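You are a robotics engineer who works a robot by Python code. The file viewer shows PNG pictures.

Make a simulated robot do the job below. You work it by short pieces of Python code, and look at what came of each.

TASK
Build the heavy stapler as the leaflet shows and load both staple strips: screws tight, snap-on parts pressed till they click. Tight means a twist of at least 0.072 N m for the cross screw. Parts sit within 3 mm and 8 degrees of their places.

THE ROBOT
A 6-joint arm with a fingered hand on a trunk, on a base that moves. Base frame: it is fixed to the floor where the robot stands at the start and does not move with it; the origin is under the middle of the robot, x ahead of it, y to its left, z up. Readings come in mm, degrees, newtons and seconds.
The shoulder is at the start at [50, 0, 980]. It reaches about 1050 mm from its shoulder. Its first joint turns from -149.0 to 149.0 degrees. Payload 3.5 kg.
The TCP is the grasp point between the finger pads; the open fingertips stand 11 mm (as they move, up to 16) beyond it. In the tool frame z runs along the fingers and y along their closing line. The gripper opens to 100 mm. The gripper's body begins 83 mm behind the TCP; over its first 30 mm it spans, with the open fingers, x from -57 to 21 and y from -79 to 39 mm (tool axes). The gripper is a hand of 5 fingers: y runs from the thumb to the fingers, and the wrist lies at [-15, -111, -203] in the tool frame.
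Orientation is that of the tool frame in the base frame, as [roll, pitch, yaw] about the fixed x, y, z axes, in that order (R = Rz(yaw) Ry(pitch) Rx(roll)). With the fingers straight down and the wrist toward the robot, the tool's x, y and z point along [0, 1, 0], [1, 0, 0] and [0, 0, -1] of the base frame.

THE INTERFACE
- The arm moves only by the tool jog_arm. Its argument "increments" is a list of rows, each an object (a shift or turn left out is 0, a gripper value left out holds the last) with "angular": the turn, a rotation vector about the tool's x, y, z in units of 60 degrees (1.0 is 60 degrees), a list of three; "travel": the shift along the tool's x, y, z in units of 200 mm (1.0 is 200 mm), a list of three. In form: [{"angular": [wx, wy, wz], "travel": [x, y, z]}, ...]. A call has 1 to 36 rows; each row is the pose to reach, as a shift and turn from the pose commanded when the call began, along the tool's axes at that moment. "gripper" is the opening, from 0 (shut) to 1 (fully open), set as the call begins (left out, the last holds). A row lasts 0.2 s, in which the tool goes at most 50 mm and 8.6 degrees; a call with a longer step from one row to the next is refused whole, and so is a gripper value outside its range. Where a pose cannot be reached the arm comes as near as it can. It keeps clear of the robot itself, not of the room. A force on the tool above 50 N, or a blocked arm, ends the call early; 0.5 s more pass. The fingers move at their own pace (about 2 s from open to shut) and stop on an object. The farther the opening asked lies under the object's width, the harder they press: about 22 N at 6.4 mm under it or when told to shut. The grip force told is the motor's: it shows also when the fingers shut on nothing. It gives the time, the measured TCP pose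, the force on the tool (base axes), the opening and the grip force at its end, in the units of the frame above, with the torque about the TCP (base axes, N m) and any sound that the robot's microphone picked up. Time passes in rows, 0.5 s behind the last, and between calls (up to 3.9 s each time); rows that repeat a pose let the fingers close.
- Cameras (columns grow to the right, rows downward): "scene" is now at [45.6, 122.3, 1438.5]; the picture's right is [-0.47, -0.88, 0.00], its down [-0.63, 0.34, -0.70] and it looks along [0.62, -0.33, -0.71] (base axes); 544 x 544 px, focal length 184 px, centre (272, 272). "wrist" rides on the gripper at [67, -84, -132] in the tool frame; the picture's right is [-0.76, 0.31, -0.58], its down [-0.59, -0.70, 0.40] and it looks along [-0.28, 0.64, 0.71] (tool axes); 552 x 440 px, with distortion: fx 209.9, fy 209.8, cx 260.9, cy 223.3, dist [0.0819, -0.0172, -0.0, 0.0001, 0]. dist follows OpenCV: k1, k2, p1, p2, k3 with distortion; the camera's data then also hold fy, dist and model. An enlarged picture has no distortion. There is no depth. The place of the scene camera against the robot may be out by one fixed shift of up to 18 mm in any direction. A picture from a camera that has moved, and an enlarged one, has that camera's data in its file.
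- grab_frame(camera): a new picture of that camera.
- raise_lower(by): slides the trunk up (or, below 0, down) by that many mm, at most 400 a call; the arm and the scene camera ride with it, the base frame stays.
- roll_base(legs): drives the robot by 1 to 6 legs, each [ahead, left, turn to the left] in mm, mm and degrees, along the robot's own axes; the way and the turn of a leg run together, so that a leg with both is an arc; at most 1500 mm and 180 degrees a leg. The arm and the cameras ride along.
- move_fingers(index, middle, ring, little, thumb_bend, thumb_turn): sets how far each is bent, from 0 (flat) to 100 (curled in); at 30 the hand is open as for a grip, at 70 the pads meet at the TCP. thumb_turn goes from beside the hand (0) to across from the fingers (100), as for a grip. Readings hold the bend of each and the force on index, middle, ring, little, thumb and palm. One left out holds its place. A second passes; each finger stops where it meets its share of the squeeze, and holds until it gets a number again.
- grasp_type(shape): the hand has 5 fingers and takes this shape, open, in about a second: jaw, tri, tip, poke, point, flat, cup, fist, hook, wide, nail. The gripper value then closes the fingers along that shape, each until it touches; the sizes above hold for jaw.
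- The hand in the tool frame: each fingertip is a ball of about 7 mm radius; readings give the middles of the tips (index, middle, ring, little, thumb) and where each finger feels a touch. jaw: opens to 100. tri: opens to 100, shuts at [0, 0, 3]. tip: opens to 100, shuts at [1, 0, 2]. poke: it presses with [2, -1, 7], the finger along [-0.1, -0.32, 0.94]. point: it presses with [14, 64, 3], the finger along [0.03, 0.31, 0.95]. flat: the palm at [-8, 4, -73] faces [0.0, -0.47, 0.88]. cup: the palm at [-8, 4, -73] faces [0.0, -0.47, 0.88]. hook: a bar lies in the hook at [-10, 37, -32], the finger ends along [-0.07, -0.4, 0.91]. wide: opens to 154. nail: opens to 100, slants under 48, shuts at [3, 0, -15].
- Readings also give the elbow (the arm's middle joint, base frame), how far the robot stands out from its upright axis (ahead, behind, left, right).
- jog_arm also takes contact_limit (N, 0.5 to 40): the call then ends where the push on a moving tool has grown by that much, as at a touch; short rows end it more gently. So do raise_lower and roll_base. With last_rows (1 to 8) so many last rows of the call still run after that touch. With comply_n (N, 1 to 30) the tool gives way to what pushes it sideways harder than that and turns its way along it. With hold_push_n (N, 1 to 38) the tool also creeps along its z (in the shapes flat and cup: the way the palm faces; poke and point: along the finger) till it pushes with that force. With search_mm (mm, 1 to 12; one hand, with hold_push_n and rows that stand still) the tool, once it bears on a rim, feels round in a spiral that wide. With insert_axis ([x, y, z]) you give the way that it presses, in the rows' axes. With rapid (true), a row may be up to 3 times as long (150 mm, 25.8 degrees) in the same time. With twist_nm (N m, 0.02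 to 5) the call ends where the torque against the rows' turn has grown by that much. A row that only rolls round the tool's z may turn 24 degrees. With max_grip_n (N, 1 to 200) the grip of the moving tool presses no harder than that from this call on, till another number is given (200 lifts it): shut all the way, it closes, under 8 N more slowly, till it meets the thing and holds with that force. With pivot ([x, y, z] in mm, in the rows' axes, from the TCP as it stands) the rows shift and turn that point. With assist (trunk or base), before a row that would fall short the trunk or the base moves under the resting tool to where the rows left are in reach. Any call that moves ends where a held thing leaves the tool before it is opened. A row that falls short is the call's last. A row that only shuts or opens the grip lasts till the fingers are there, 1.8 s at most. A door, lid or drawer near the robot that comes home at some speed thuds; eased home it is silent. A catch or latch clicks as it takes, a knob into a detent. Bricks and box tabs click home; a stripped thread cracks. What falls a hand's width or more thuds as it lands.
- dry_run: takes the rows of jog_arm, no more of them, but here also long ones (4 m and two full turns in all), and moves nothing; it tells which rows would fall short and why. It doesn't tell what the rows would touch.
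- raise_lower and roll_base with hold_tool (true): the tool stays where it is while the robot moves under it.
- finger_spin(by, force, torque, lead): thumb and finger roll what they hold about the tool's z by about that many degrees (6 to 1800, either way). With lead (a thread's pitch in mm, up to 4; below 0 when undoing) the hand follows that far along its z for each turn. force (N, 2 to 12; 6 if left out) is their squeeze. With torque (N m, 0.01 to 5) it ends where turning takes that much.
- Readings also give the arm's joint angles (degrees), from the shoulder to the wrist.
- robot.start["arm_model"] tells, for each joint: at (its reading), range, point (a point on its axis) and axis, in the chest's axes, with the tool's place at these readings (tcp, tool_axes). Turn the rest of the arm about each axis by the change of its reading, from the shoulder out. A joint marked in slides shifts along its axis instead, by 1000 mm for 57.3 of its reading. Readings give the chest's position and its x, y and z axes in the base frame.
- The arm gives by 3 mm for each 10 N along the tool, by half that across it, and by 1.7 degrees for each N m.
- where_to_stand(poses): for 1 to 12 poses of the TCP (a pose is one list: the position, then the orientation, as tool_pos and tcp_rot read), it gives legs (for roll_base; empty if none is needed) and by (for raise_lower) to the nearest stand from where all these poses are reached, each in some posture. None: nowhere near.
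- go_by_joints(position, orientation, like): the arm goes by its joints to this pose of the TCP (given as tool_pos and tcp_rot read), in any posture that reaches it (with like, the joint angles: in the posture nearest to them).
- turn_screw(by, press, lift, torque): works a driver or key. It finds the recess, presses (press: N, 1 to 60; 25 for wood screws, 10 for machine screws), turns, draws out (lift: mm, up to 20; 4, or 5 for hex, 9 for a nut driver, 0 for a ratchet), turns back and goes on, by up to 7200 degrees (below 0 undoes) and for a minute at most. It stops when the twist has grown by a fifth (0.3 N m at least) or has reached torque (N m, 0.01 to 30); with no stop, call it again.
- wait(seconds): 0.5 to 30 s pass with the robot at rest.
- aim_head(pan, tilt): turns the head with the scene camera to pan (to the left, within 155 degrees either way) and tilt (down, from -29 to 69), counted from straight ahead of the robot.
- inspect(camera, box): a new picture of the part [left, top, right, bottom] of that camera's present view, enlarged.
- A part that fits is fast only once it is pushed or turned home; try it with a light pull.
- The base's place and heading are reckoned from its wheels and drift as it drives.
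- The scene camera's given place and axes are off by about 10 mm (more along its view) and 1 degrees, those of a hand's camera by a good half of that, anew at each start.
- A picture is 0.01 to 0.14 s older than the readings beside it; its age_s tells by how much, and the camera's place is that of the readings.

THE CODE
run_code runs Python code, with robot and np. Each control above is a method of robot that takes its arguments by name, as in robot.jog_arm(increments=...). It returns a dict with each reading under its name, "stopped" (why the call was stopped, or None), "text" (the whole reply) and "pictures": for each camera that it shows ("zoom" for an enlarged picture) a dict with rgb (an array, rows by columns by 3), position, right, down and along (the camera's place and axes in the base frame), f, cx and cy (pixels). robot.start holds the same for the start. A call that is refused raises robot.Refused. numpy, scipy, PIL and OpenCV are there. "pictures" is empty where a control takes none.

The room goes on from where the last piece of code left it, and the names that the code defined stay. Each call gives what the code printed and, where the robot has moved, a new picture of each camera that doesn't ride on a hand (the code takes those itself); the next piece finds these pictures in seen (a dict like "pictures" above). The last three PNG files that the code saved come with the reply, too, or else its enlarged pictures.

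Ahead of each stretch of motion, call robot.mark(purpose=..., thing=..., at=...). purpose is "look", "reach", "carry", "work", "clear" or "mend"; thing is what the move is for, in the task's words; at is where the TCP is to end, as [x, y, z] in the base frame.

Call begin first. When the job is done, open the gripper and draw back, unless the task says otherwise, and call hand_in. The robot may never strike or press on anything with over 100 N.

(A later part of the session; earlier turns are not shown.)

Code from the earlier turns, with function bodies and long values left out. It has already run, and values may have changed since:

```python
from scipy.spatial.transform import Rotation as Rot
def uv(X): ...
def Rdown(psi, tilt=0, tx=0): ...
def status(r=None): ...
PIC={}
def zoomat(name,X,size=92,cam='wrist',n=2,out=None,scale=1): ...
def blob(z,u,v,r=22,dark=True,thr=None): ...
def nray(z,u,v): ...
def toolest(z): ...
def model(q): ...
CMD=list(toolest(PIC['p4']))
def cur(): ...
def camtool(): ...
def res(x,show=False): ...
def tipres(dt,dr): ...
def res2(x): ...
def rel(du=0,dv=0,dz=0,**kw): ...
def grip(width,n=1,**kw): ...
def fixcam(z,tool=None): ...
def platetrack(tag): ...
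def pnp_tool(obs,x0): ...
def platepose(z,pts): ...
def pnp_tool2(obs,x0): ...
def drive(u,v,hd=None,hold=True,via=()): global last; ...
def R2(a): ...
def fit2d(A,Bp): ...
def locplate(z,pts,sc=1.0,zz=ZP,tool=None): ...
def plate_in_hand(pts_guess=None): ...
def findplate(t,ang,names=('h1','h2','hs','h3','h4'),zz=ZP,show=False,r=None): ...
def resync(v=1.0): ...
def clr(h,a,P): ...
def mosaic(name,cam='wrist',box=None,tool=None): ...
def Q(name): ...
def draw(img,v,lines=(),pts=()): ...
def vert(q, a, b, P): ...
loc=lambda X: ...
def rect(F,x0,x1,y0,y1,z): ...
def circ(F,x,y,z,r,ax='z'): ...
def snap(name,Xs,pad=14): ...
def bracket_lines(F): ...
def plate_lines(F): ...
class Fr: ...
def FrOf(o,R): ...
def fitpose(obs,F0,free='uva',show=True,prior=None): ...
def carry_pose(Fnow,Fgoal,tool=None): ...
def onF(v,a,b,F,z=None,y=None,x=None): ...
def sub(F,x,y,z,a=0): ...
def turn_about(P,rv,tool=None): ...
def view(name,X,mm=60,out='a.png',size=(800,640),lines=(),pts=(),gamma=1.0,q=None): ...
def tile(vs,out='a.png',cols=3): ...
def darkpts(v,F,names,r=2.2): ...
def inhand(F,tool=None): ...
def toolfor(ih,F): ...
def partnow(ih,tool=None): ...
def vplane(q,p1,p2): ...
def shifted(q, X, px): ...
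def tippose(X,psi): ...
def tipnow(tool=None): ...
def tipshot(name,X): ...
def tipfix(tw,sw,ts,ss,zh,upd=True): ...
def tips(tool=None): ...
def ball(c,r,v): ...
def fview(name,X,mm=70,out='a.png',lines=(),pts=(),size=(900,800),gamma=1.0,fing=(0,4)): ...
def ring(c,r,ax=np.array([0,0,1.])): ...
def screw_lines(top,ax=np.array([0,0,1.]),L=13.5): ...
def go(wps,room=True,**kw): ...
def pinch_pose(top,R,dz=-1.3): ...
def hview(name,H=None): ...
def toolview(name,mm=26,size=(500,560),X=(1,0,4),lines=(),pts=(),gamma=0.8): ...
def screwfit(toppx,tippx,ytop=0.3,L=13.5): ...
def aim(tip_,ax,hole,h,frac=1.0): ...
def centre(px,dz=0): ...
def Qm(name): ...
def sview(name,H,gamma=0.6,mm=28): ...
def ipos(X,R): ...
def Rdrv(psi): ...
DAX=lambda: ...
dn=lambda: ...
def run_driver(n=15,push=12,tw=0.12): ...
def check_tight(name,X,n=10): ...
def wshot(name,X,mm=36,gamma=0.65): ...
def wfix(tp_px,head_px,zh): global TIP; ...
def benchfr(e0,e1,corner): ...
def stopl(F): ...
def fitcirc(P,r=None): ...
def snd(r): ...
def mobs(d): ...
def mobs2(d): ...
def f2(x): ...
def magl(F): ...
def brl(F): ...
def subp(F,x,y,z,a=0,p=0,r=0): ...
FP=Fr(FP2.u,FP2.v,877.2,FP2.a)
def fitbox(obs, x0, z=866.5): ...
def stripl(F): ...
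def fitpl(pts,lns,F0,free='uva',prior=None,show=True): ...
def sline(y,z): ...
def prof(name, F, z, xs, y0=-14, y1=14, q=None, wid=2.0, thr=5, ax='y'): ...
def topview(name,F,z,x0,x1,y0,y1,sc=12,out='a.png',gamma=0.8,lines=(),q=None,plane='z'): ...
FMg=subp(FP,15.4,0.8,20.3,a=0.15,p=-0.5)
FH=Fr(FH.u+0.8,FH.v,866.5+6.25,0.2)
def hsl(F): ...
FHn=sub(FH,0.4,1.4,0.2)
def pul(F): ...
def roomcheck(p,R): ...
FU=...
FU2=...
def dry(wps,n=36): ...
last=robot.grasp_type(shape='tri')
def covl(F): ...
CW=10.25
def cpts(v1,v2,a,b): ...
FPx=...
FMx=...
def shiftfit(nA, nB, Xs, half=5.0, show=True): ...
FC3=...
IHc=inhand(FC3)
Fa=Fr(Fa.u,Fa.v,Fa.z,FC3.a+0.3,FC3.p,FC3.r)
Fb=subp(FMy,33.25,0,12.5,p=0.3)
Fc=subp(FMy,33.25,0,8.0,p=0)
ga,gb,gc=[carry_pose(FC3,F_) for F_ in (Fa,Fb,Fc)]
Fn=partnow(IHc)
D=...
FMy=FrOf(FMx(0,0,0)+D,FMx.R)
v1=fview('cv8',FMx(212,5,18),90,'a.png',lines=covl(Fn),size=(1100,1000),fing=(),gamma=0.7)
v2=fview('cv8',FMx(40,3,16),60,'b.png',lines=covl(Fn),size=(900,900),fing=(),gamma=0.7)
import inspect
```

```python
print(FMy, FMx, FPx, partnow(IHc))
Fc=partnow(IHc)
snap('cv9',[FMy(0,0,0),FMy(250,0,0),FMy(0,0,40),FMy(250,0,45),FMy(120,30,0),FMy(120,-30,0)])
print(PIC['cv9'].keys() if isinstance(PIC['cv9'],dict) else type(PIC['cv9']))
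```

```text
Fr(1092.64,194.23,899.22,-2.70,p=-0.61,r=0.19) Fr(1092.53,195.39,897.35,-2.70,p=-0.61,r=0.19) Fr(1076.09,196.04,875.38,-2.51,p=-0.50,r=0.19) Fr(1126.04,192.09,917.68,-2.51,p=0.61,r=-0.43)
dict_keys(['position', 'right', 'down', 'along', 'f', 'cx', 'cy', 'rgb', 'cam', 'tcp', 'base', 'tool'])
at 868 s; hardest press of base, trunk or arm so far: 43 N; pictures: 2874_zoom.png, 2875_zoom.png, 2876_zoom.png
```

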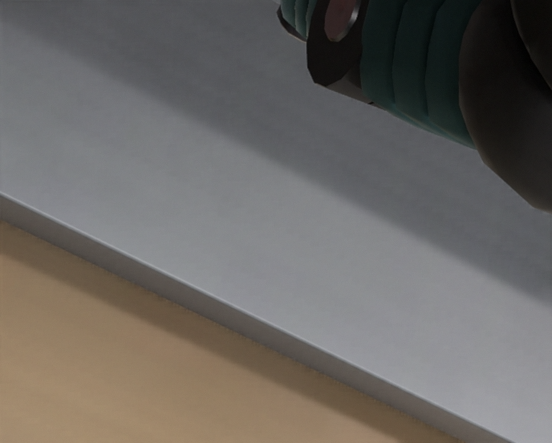

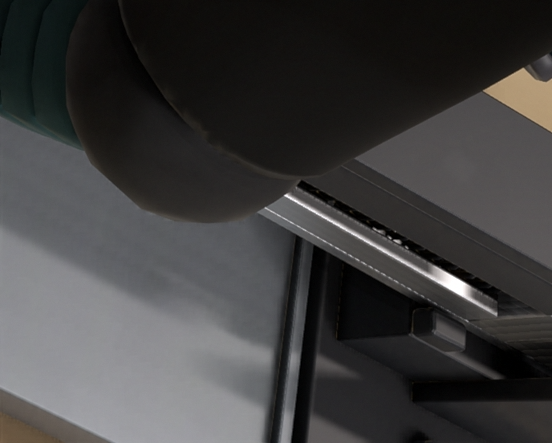

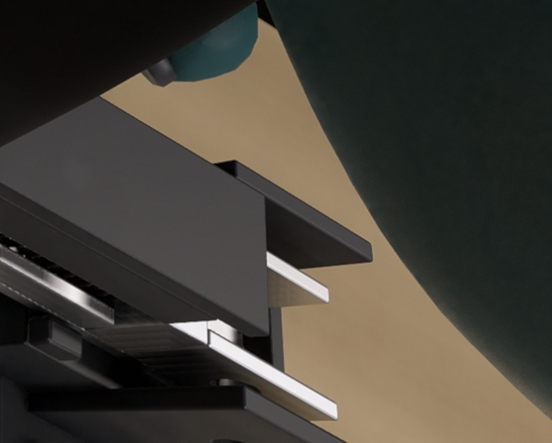

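```python
view('cv9',FMy(38,0,18),60,'a.png',size=(900,760),gamma=0.65)
view('cv9',FMy(234,0,22),60,'b.png',size=(900,760),gamma=0.65)
view('cv9',FMy(125,0,15),300,'c.png',size=(1200,760),gamma=0.7)
```

```text
at 868 s; hardest press of base, trunk or arm so far: 43 N; pictures: a.png, b.png, c.png
```

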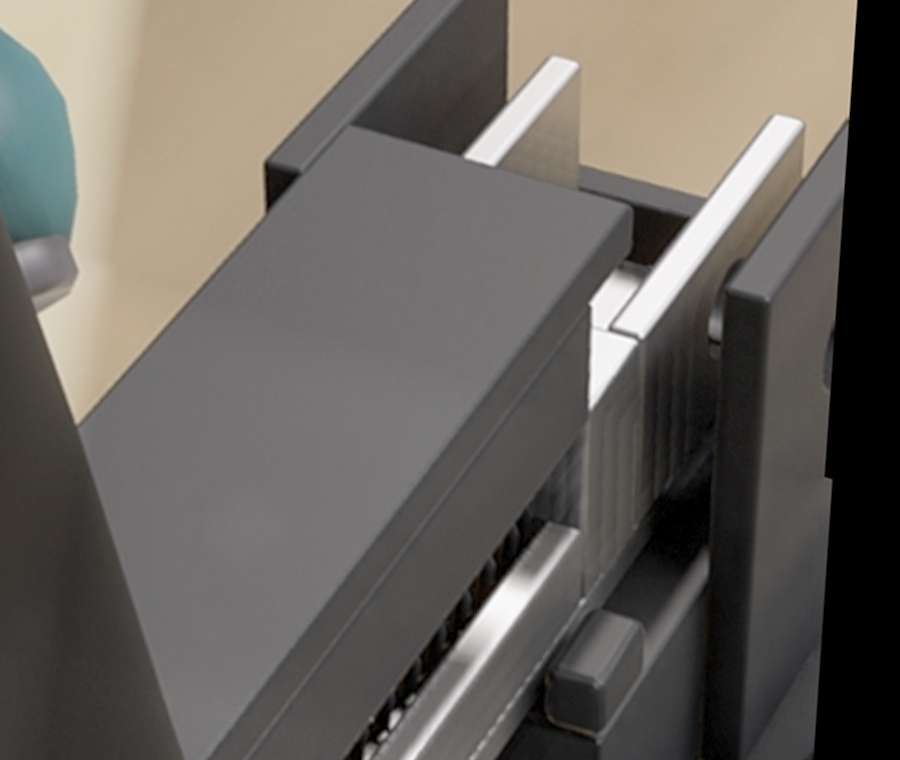

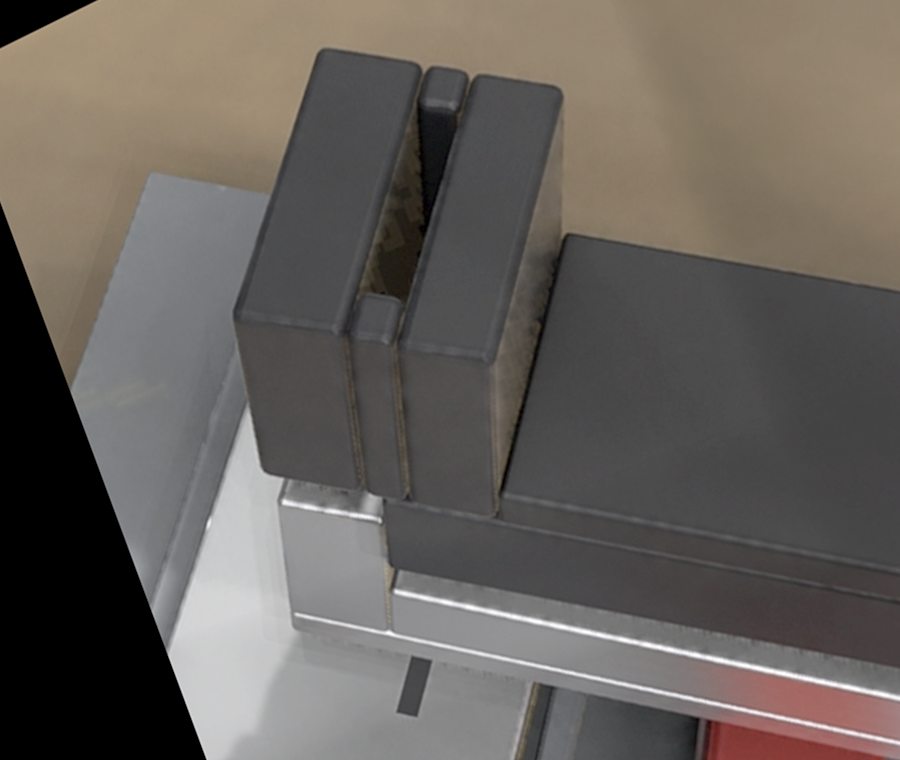

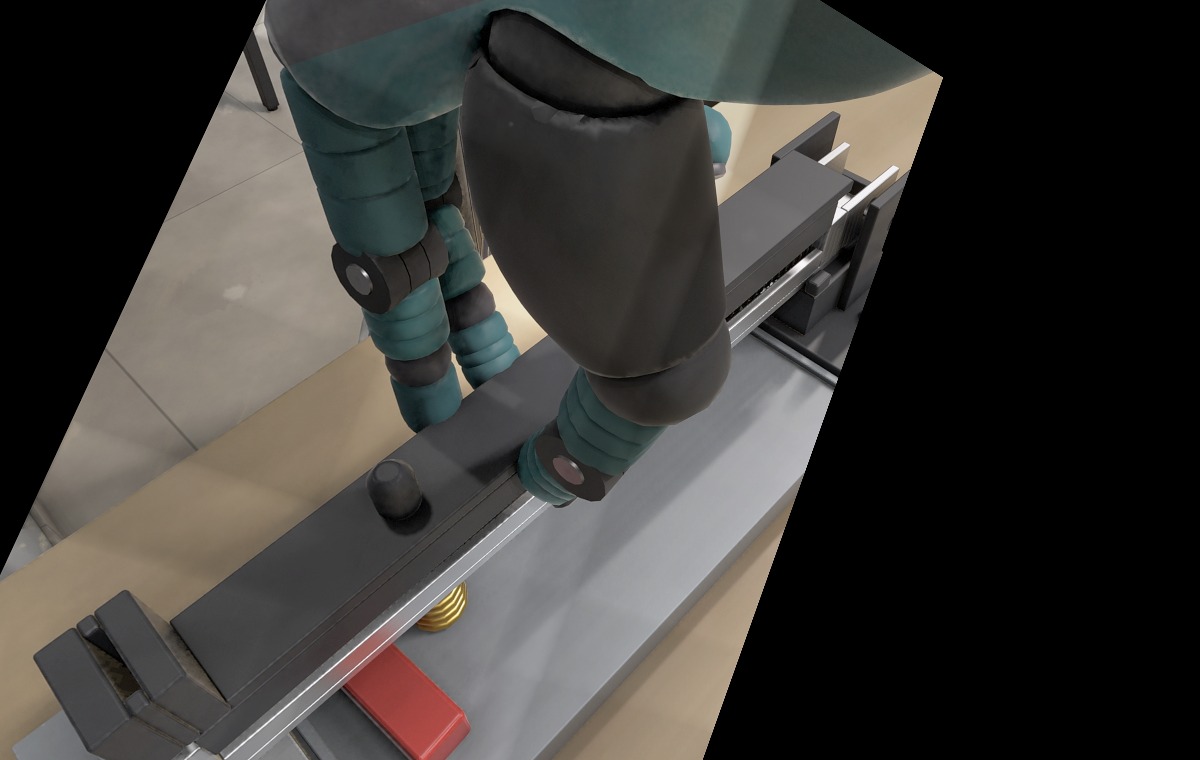

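```python
view('cv9',FMy(38.4,9,19),20,'a.png',size=(900,760),gamma=0.65)
view('cv9',FMy(235,10,15),22,'b.png',size=(900,760),gamma=0.6)
view('cv8',FMy(38.4,9,19),20,'c.png',size=(900,760),gamma=0.65)
```

```text
at 868 s; hardest press of base, trunk or arm so far: 43 N; pictures: a.png, b.png, c.png
```

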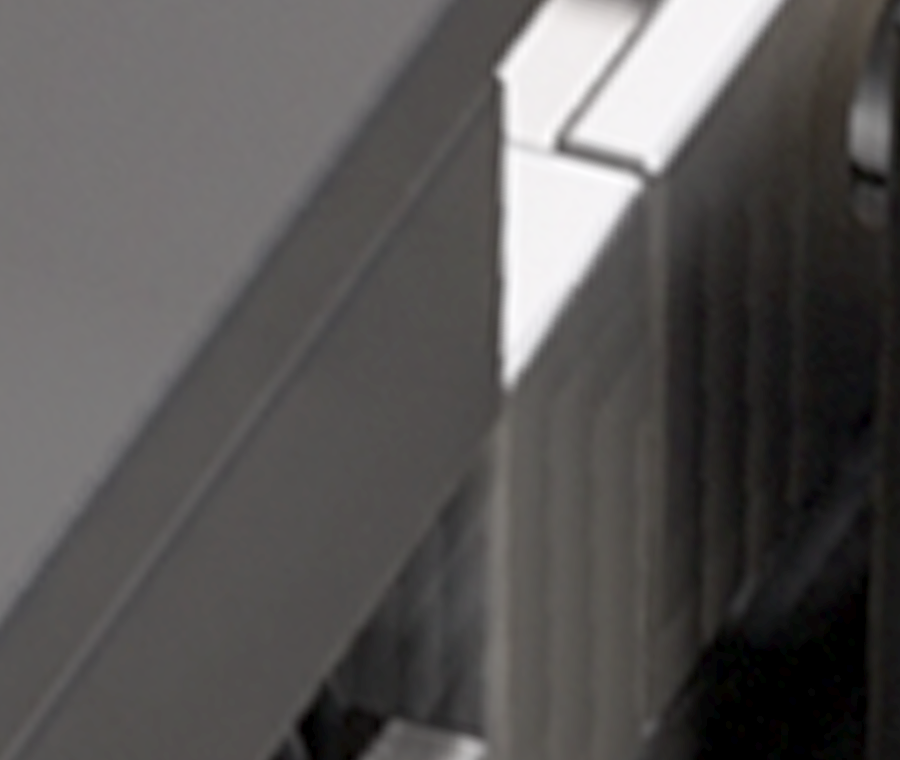

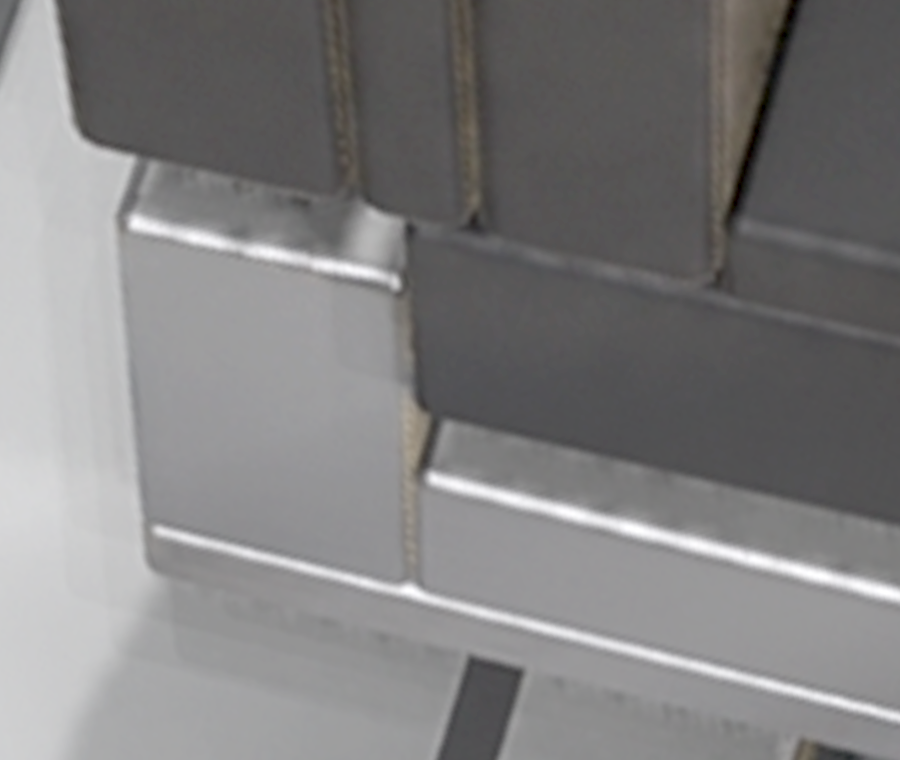

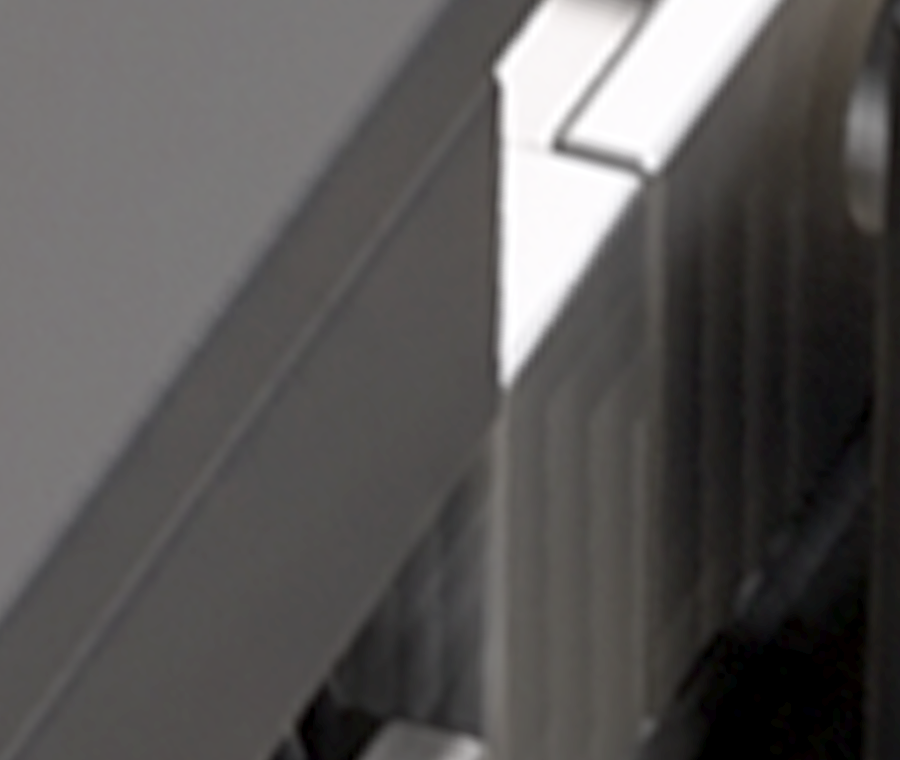

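```python
Fc=partnow(IHc); p0,R0=CMD[0].copy(),CMD[1].copy()
ex=FMy.R[:,0]; ey=FMy.R[:,1]; ez=FMy.R[:,2]
# rotate about magazine y so that the rear goes down (front end as pivot)
piv=FMy(235,0,13)
Rr=Rot.from_rotvec(-ey*np.radians(1.0)).as_matrix()
print('rear moves',uv(Rr@(FMy(39,0,19)-piv)+piv-FMy(39,0,19)))
p1=piv+Rr@(p0-piv)-3.0*ez+0.2*ex; R1=Rr@R0
print(uv(p1-p0))
robot.mark(purpose='carry',thing='cover',at=p1.tolist())
r=go([(p1,R1)],step=1.0,contact_limit=6.0,hold=2)
snap('cv10',[FMy(0,0,0),FMy(250,0,0),FMy(0,0,40),FMy(250,0,45),FMy(120,30,0),FMy(120,-30,0)])
view('cv10',FMy(38,0,18),60,'a.png',size=(900,760),gamma=0.65)
view('cv10',FMy(234,0,22),60,'b.png',size=(900,760),gamma=0.65)
view('cv10',FMy(125,0,15),300,'c.png',size=(1200,760),gamma=0.7)
```

```text
rear moves [-0.04  0.01 -3.42]
[-0.    0.02 -4.41]
t 870.0 uv [1246.63  184.55  926.6 ] psi -94.2 zaxis [  6.6  -0.4 -56.9] F [ 0.48 -0.13  4.9 ] T [-57.  57.  30.] w 15.5 gf 16.3 ff [8.0, 7.2, 0.0, 0.1, 15.2, 0.0] J [-6.9, 82.6, 0.0, 10.0, -25.9, -109.9, 144.9] stop None {}
   cmd [1246.59  184.72  924.47] meas-cmd [ 0.22 -0.4   1.93] [ 0.18 -0.13  0.04]
at 870 s; hardest press of base, trunk or arm so far: 43 N; pictures: scene, a.png, b.png, c.png
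```

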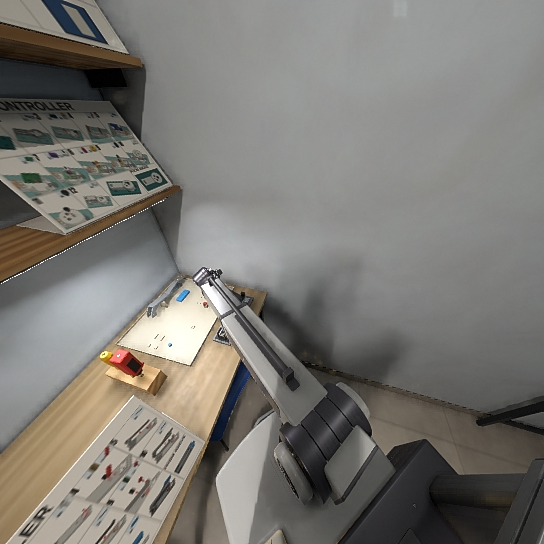

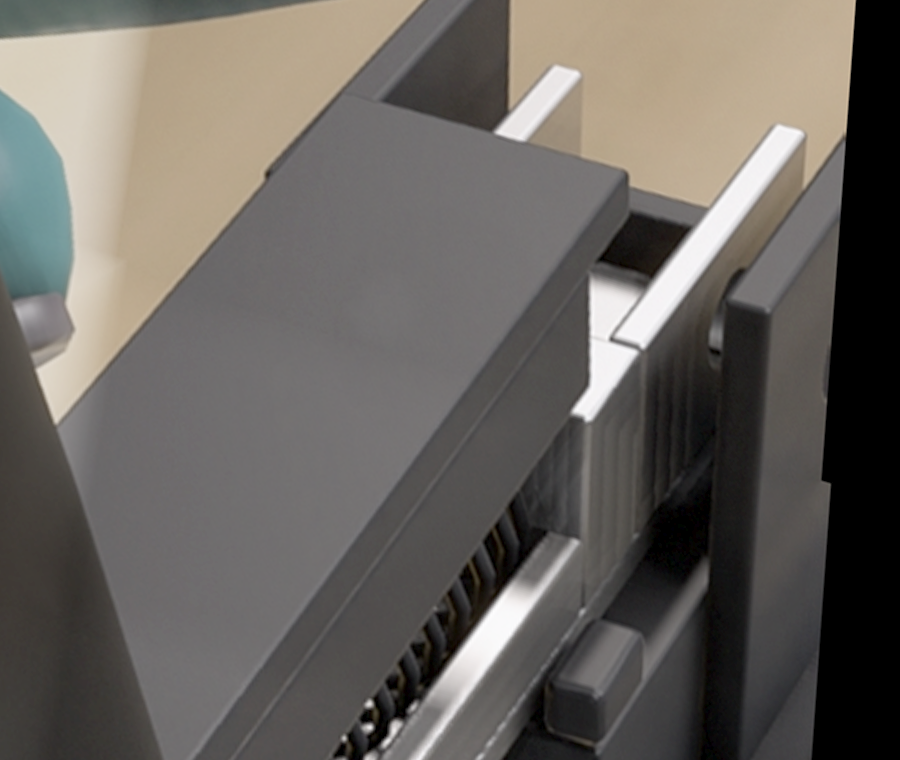

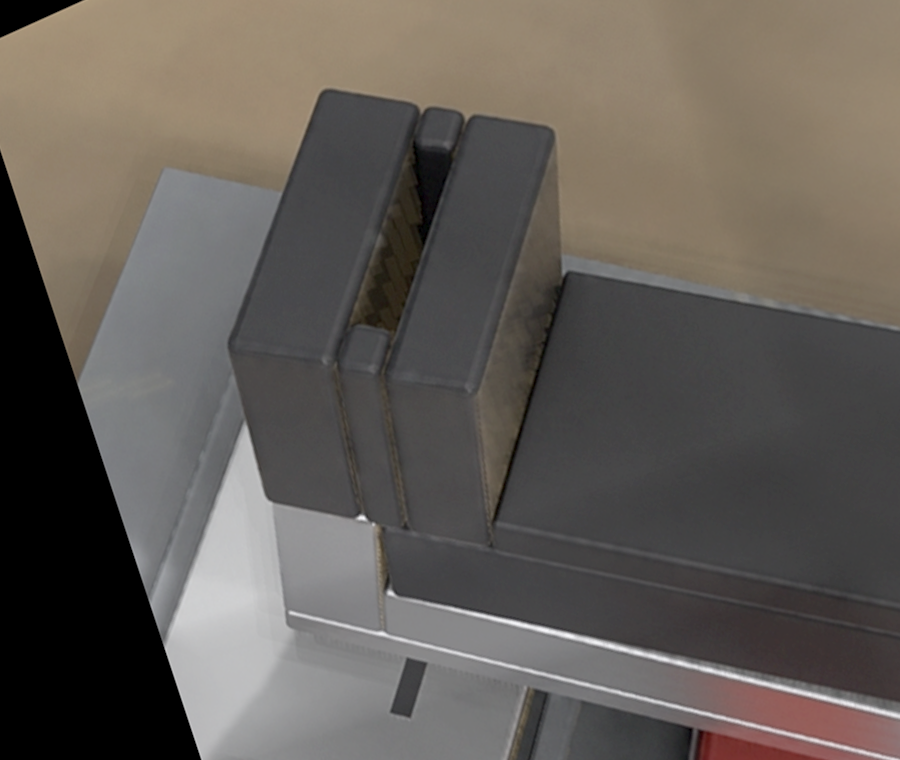

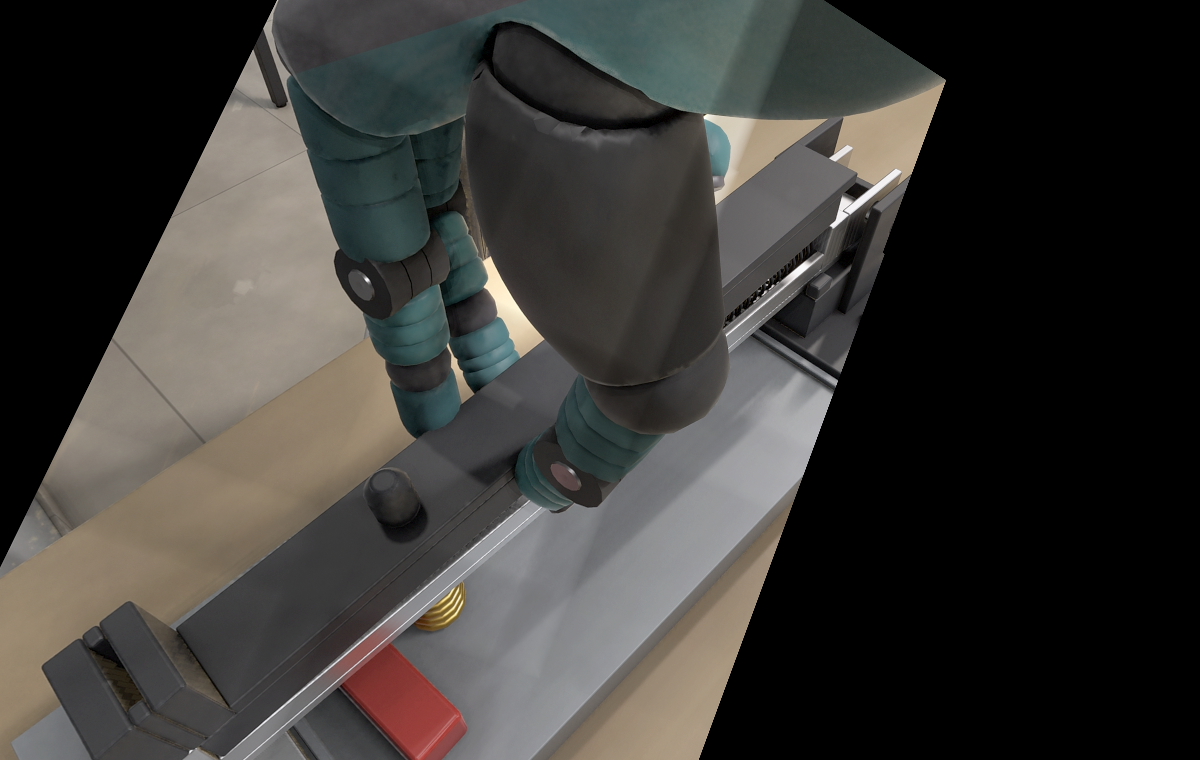

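```python
print(list(PIC.keys())[-45:])
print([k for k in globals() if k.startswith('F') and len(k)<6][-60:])
```

```text
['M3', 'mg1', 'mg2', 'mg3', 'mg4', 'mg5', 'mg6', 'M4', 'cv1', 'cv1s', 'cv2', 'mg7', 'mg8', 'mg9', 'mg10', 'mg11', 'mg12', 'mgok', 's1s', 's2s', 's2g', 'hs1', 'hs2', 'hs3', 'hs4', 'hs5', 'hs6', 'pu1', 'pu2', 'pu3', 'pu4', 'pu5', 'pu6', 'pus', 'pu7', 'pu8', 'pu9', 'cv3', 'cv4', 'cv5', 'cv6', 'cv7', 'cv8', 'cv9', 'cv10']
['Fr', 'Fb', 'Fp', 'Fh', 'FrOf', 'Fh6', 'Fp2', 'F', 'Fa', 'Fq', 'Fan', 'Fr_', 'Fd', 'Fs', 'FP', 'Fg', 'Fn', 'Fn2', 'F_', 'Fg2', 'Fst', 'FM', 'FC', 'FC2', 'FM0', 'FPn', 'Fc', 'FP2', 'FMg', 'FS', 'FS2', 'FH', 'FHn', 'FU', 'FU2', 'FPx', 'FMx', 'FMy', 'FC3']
at 870 s; hardest press of base, trunk or arm so far: 43 N; pictures: none, as the robot has not moved
```

```python
view('pu9',FMg(125,0,12),270,'a.png',size=(1300,700),gamma=0.7)
view('pu8',FMg(125,0,12),90,'b.png',size=(1000,700),gamma=0.7)
view('cv5',FMx(125,0,15),300,'c.png',size=(1300,760),gamma=0.7)
print(FU,FU2,FH,FHn)
```

```text
Fr(1366.80,458.21,866.77,-55.97,p=0.00,r=0.00) Fr(1197.63,189.65,918.03,-3.81,p=-0.11,r=-0.57) Fr(1275.30,416.00,872.75,0.20,p=0.00,r=0.00) Fr(1275.70,417.40,872.95,0.20,p=0.00,r=0.00)
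at 870 s; hardest press of base, trunk or arm so far: 43 N; pictures: a.png, b.png, c.png
```

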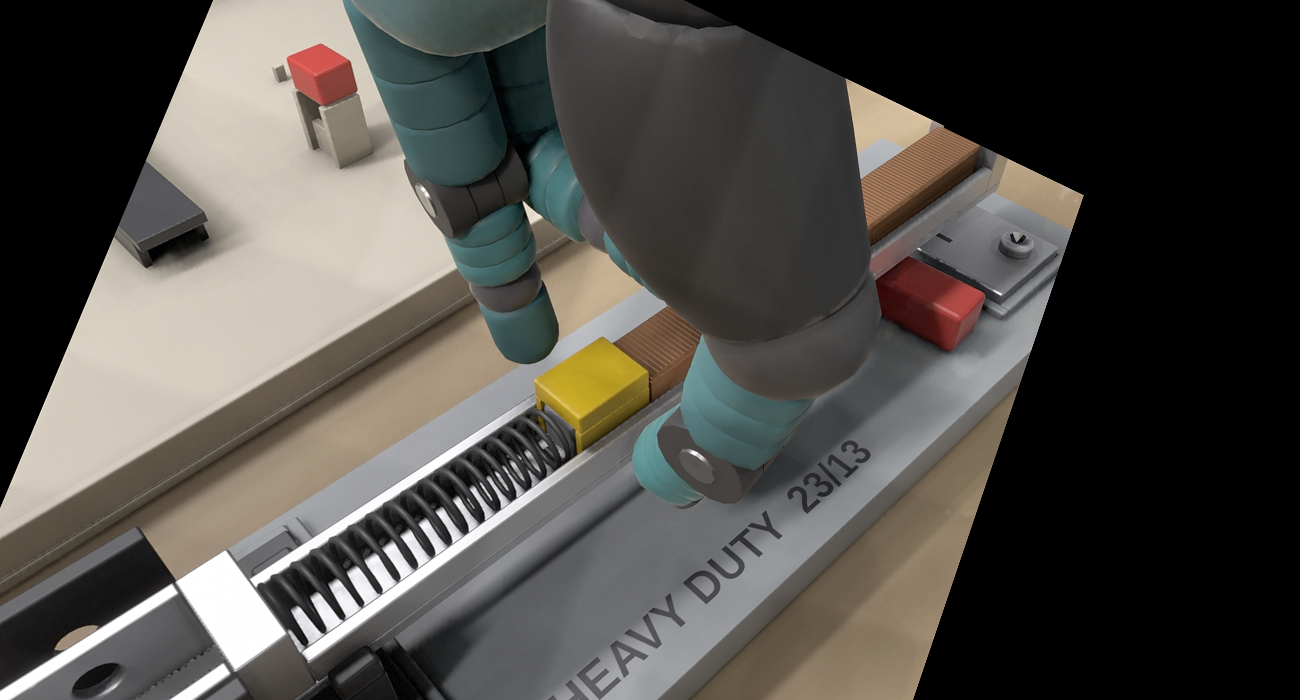

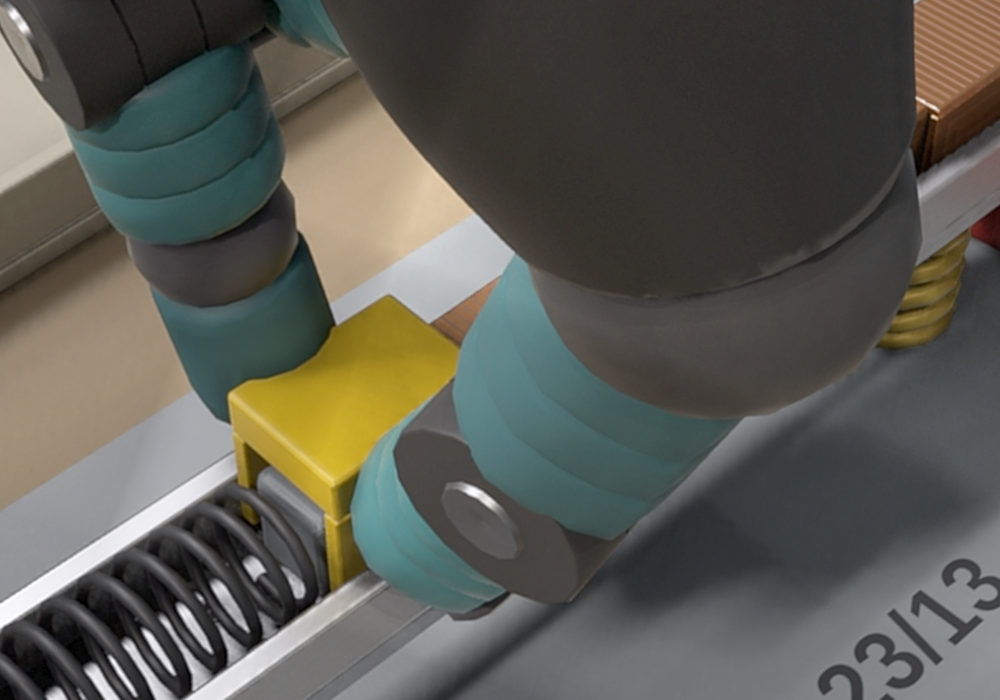

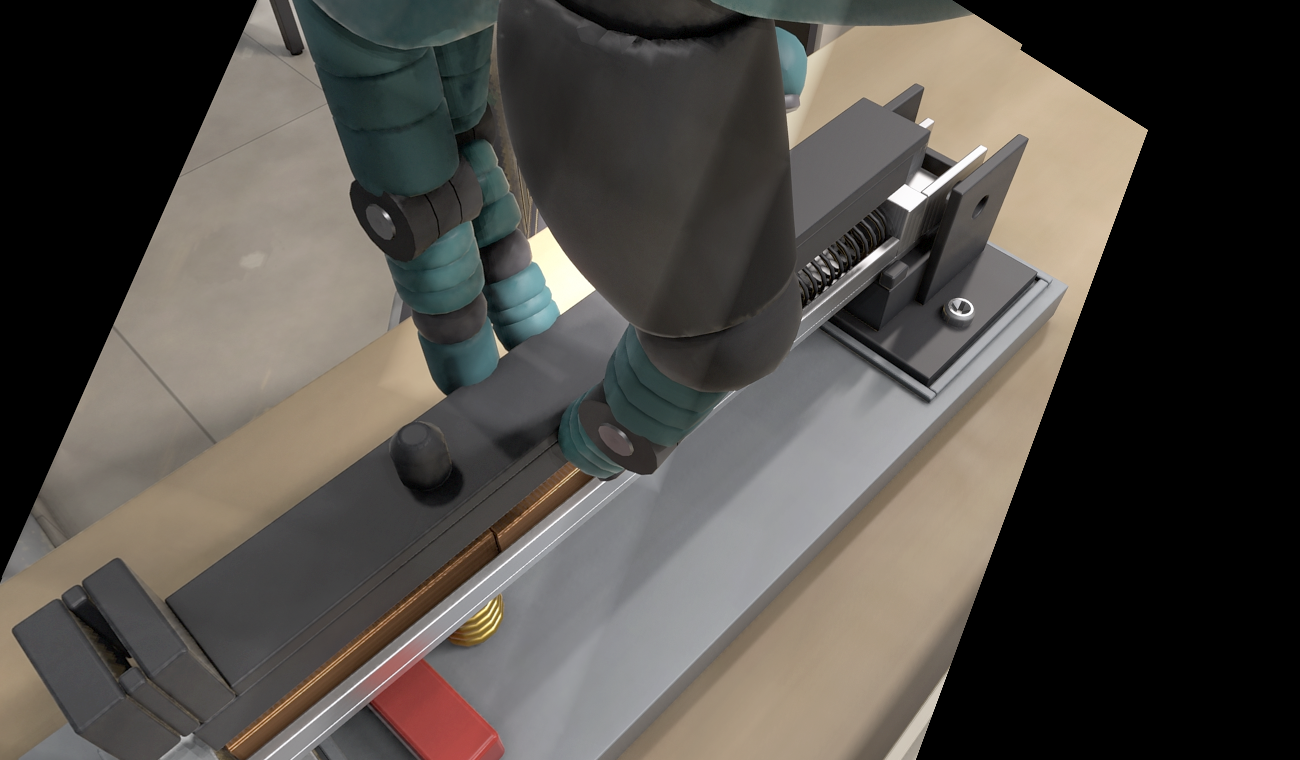

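```python
print(CW)
Fc=partnow(IHc)
v1=view('cv10',FMy(234,0,22),50,'a.png',size=(1000,900),gamma=0.6)
v2=view('cv10',FMy(28,0,22),50,'b.png',size=(1000,900),gamma=0.6)
view('cv10',FMy(150,5,15),110,'c.png',size=(1200,900),gamma=0.55)
print(uv(Q('cv10')['position']), FMy.R.T@(Q('cv10')['position']-FMy(0,0,0)))
```

```text
10.25
[1307.97  269.04 1066.96] [213.33  85.45 165.21]
at 870 s; hardest press of base, trunk or arm so far: 43 N; pictures: a.png, b.png, c.png
```

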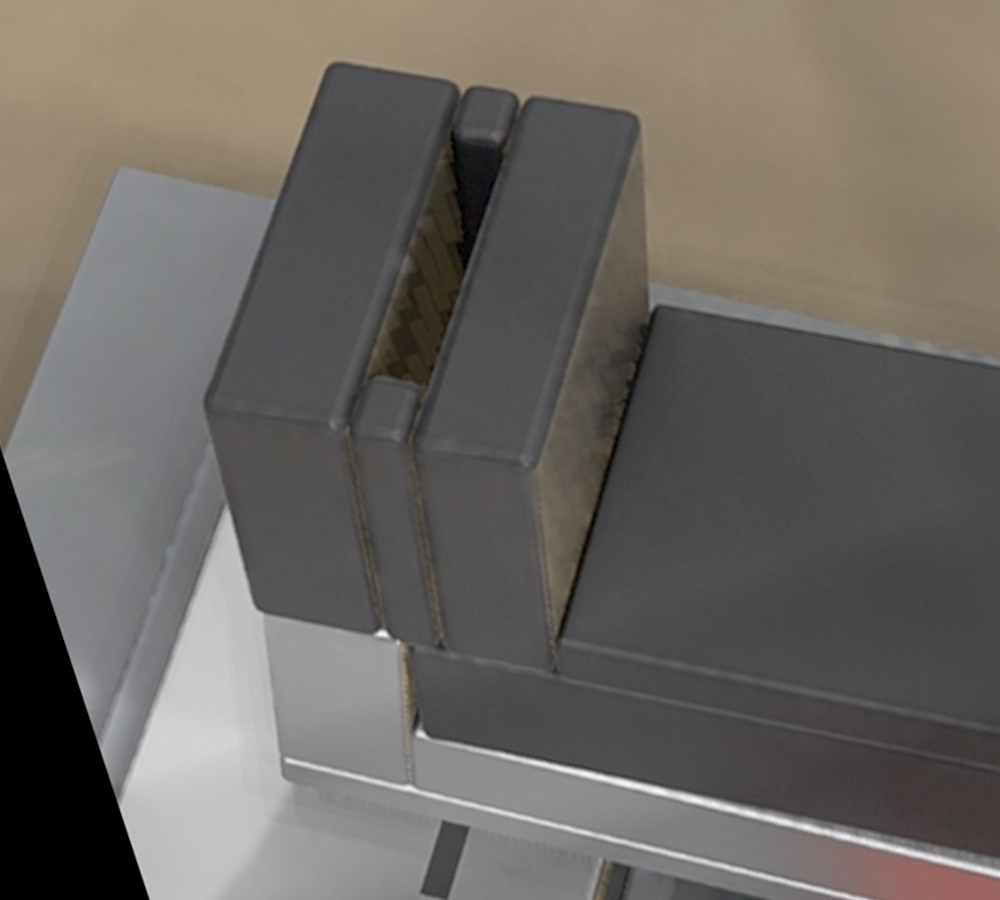

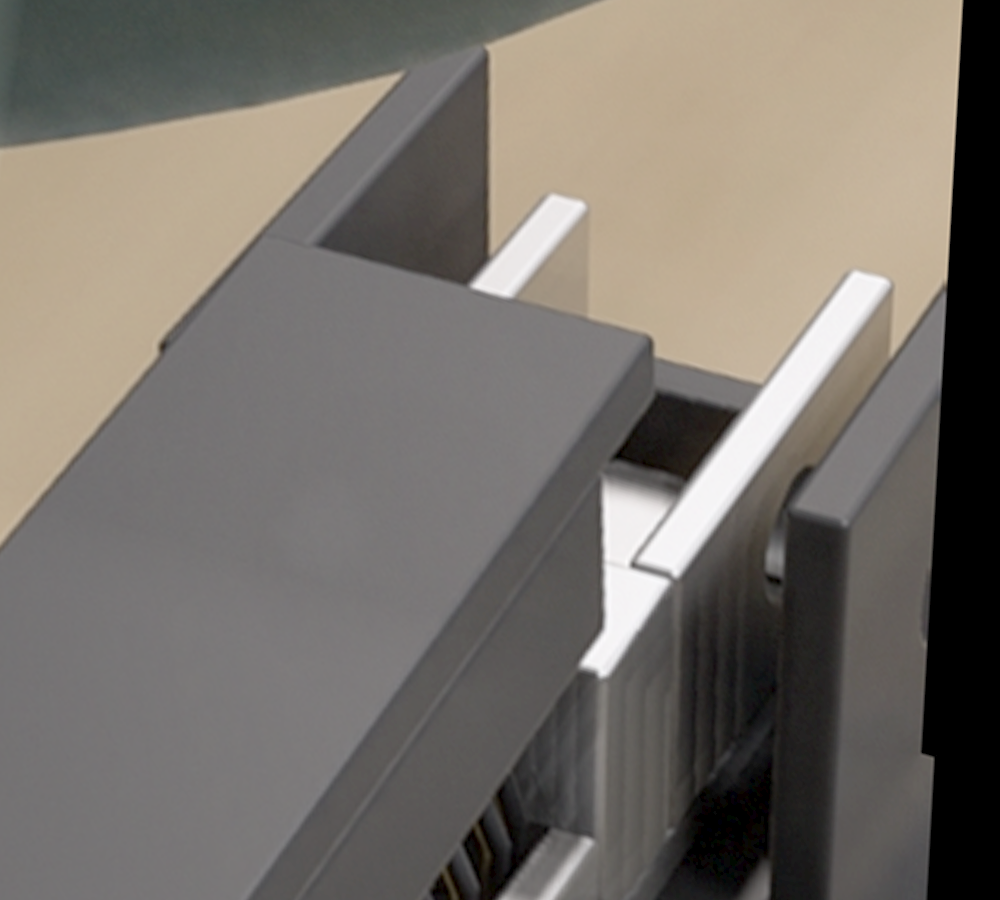

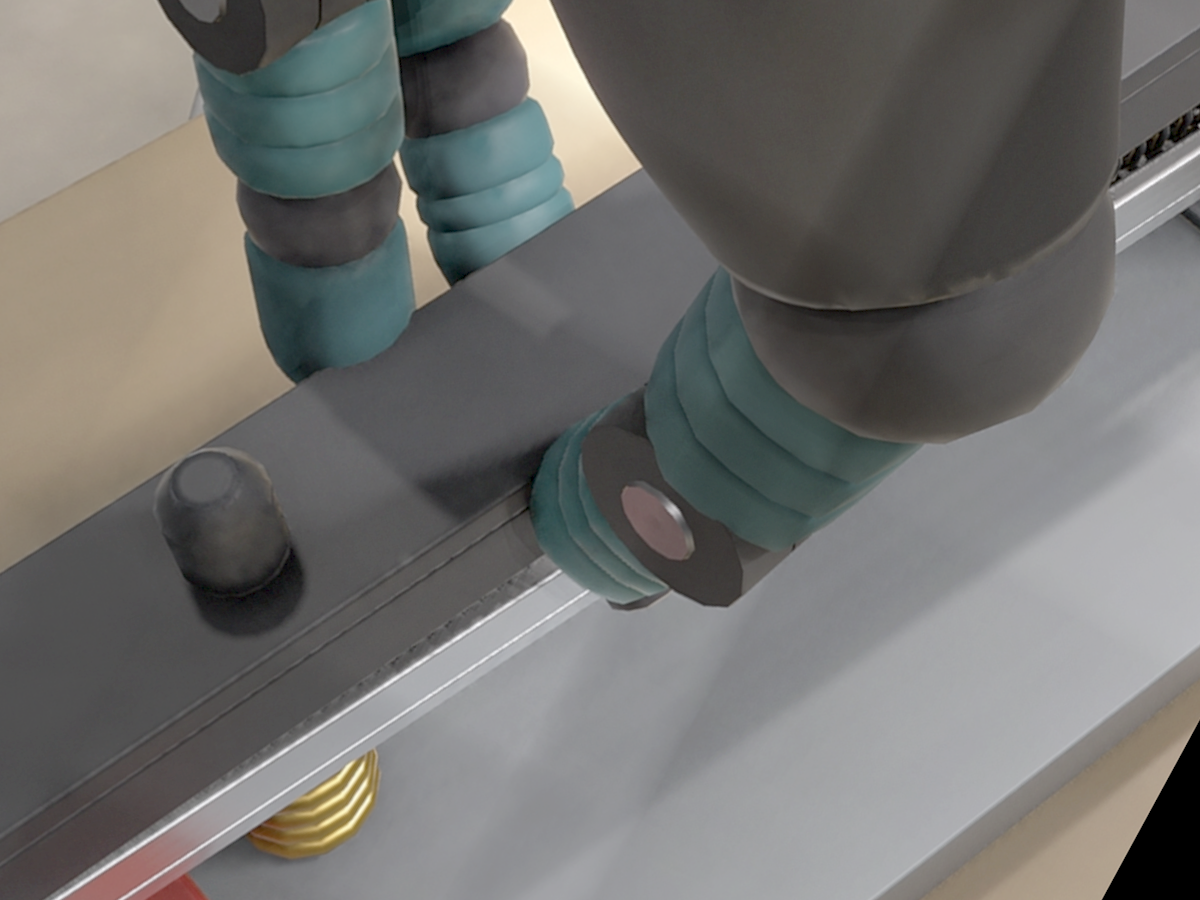

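```python
W=10.3
mp=[(v2,(0,-W,19.2),(552,193)),(v2,(0,W,19.2),(893,280)),(v2,(38.4,W,19.7),(600,675)),(v2,(38.4,W,9.5),(595,843)),(v2,(29.5,W,19.7),(680,572)),
    (v1,(243.2,W,0),(283,779)),(v1,(235.5,W,9.5),(410,735))]
FMz=fitpl(mp,[],FMy,'uvzap',prior={'z':1.0})
cp=cpts(v1,v2,[(204,408),(331,61),(531,469),(640,114),(559,640),(657,305),(257,609),(424,738)],[(268,234),(654,338),(605,629)])
FCz=fitpl(cp,[],Fc,'uvzapr')
def rel(F,G): return np.round(G.R.T@(F(0,0,0)-G(0,0,0)),2)
for P in [(6.1,0,0),(6.1,CW,0),(6.1,-CW,0),(82,CW,0),(82,-CW,0),(202.2,CW,0),(202.2,-CW,0)]:
    print(P,np.round(FMz.R.T@(FCz(*P)-FMz(0,0,0)),2))
```

```text
Fr(1093.34,194.86,899.23,-3.23,p=0.21,r=0.19) res [0.22 0.2  0.09 0.27 0.26 0.06 0.08] []
Fr(1126.03,193.34,922.58,-3.20,p=3.77,r=-0.24) res [0.12 0.11 0.1  0.15 0.38 0.27 0.27 0.27 0.11 0.11 0.07] []
(6.1, 0, 0) [38.73  0.41 23.09]
(6.1, 10.25, 0) [38.72 10.66 23.02]
(6.1, -10.25, 0) [38.74 -9.84 23.17]
(82, 10.25, 0) [114.47  10.69  18.3 ]
(82, -10.25, 0) [114.49  -9.81  18.45]
(202.2, 10.25, 0) [234.44  10.74  10.83]
(202.2, -10.25, 0) [234.46  -9.76  10.98]
at 870 s; hardest press of base, trunk or arm so far: 43 N; pictures: none, as the robot has not moved
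```

```python
v3=view('pu9',FMg(114,0,14),45,'a.png',size=(1000,900),gamma=0.7)
print(FMg.R.T@(Q('pu9')['position']-FMg(0,0,0)))
try:
    v4=view('pu1',FU(0,0,8),45,'b.png',size=(1000,900),gamma=0.7)
    v5=view('pu2',FU(0,0,8),45,'c.png',size=(1000,900),gamma=0.7)
except Exception as e: print(e)
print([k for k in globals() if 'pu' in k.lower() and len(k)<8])
```

```text
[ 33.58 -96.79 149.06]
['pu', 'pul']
at 870 s; hardest press of base, trunk or arm so far: 43 N; pictures: a.png, b.png, c.png
```

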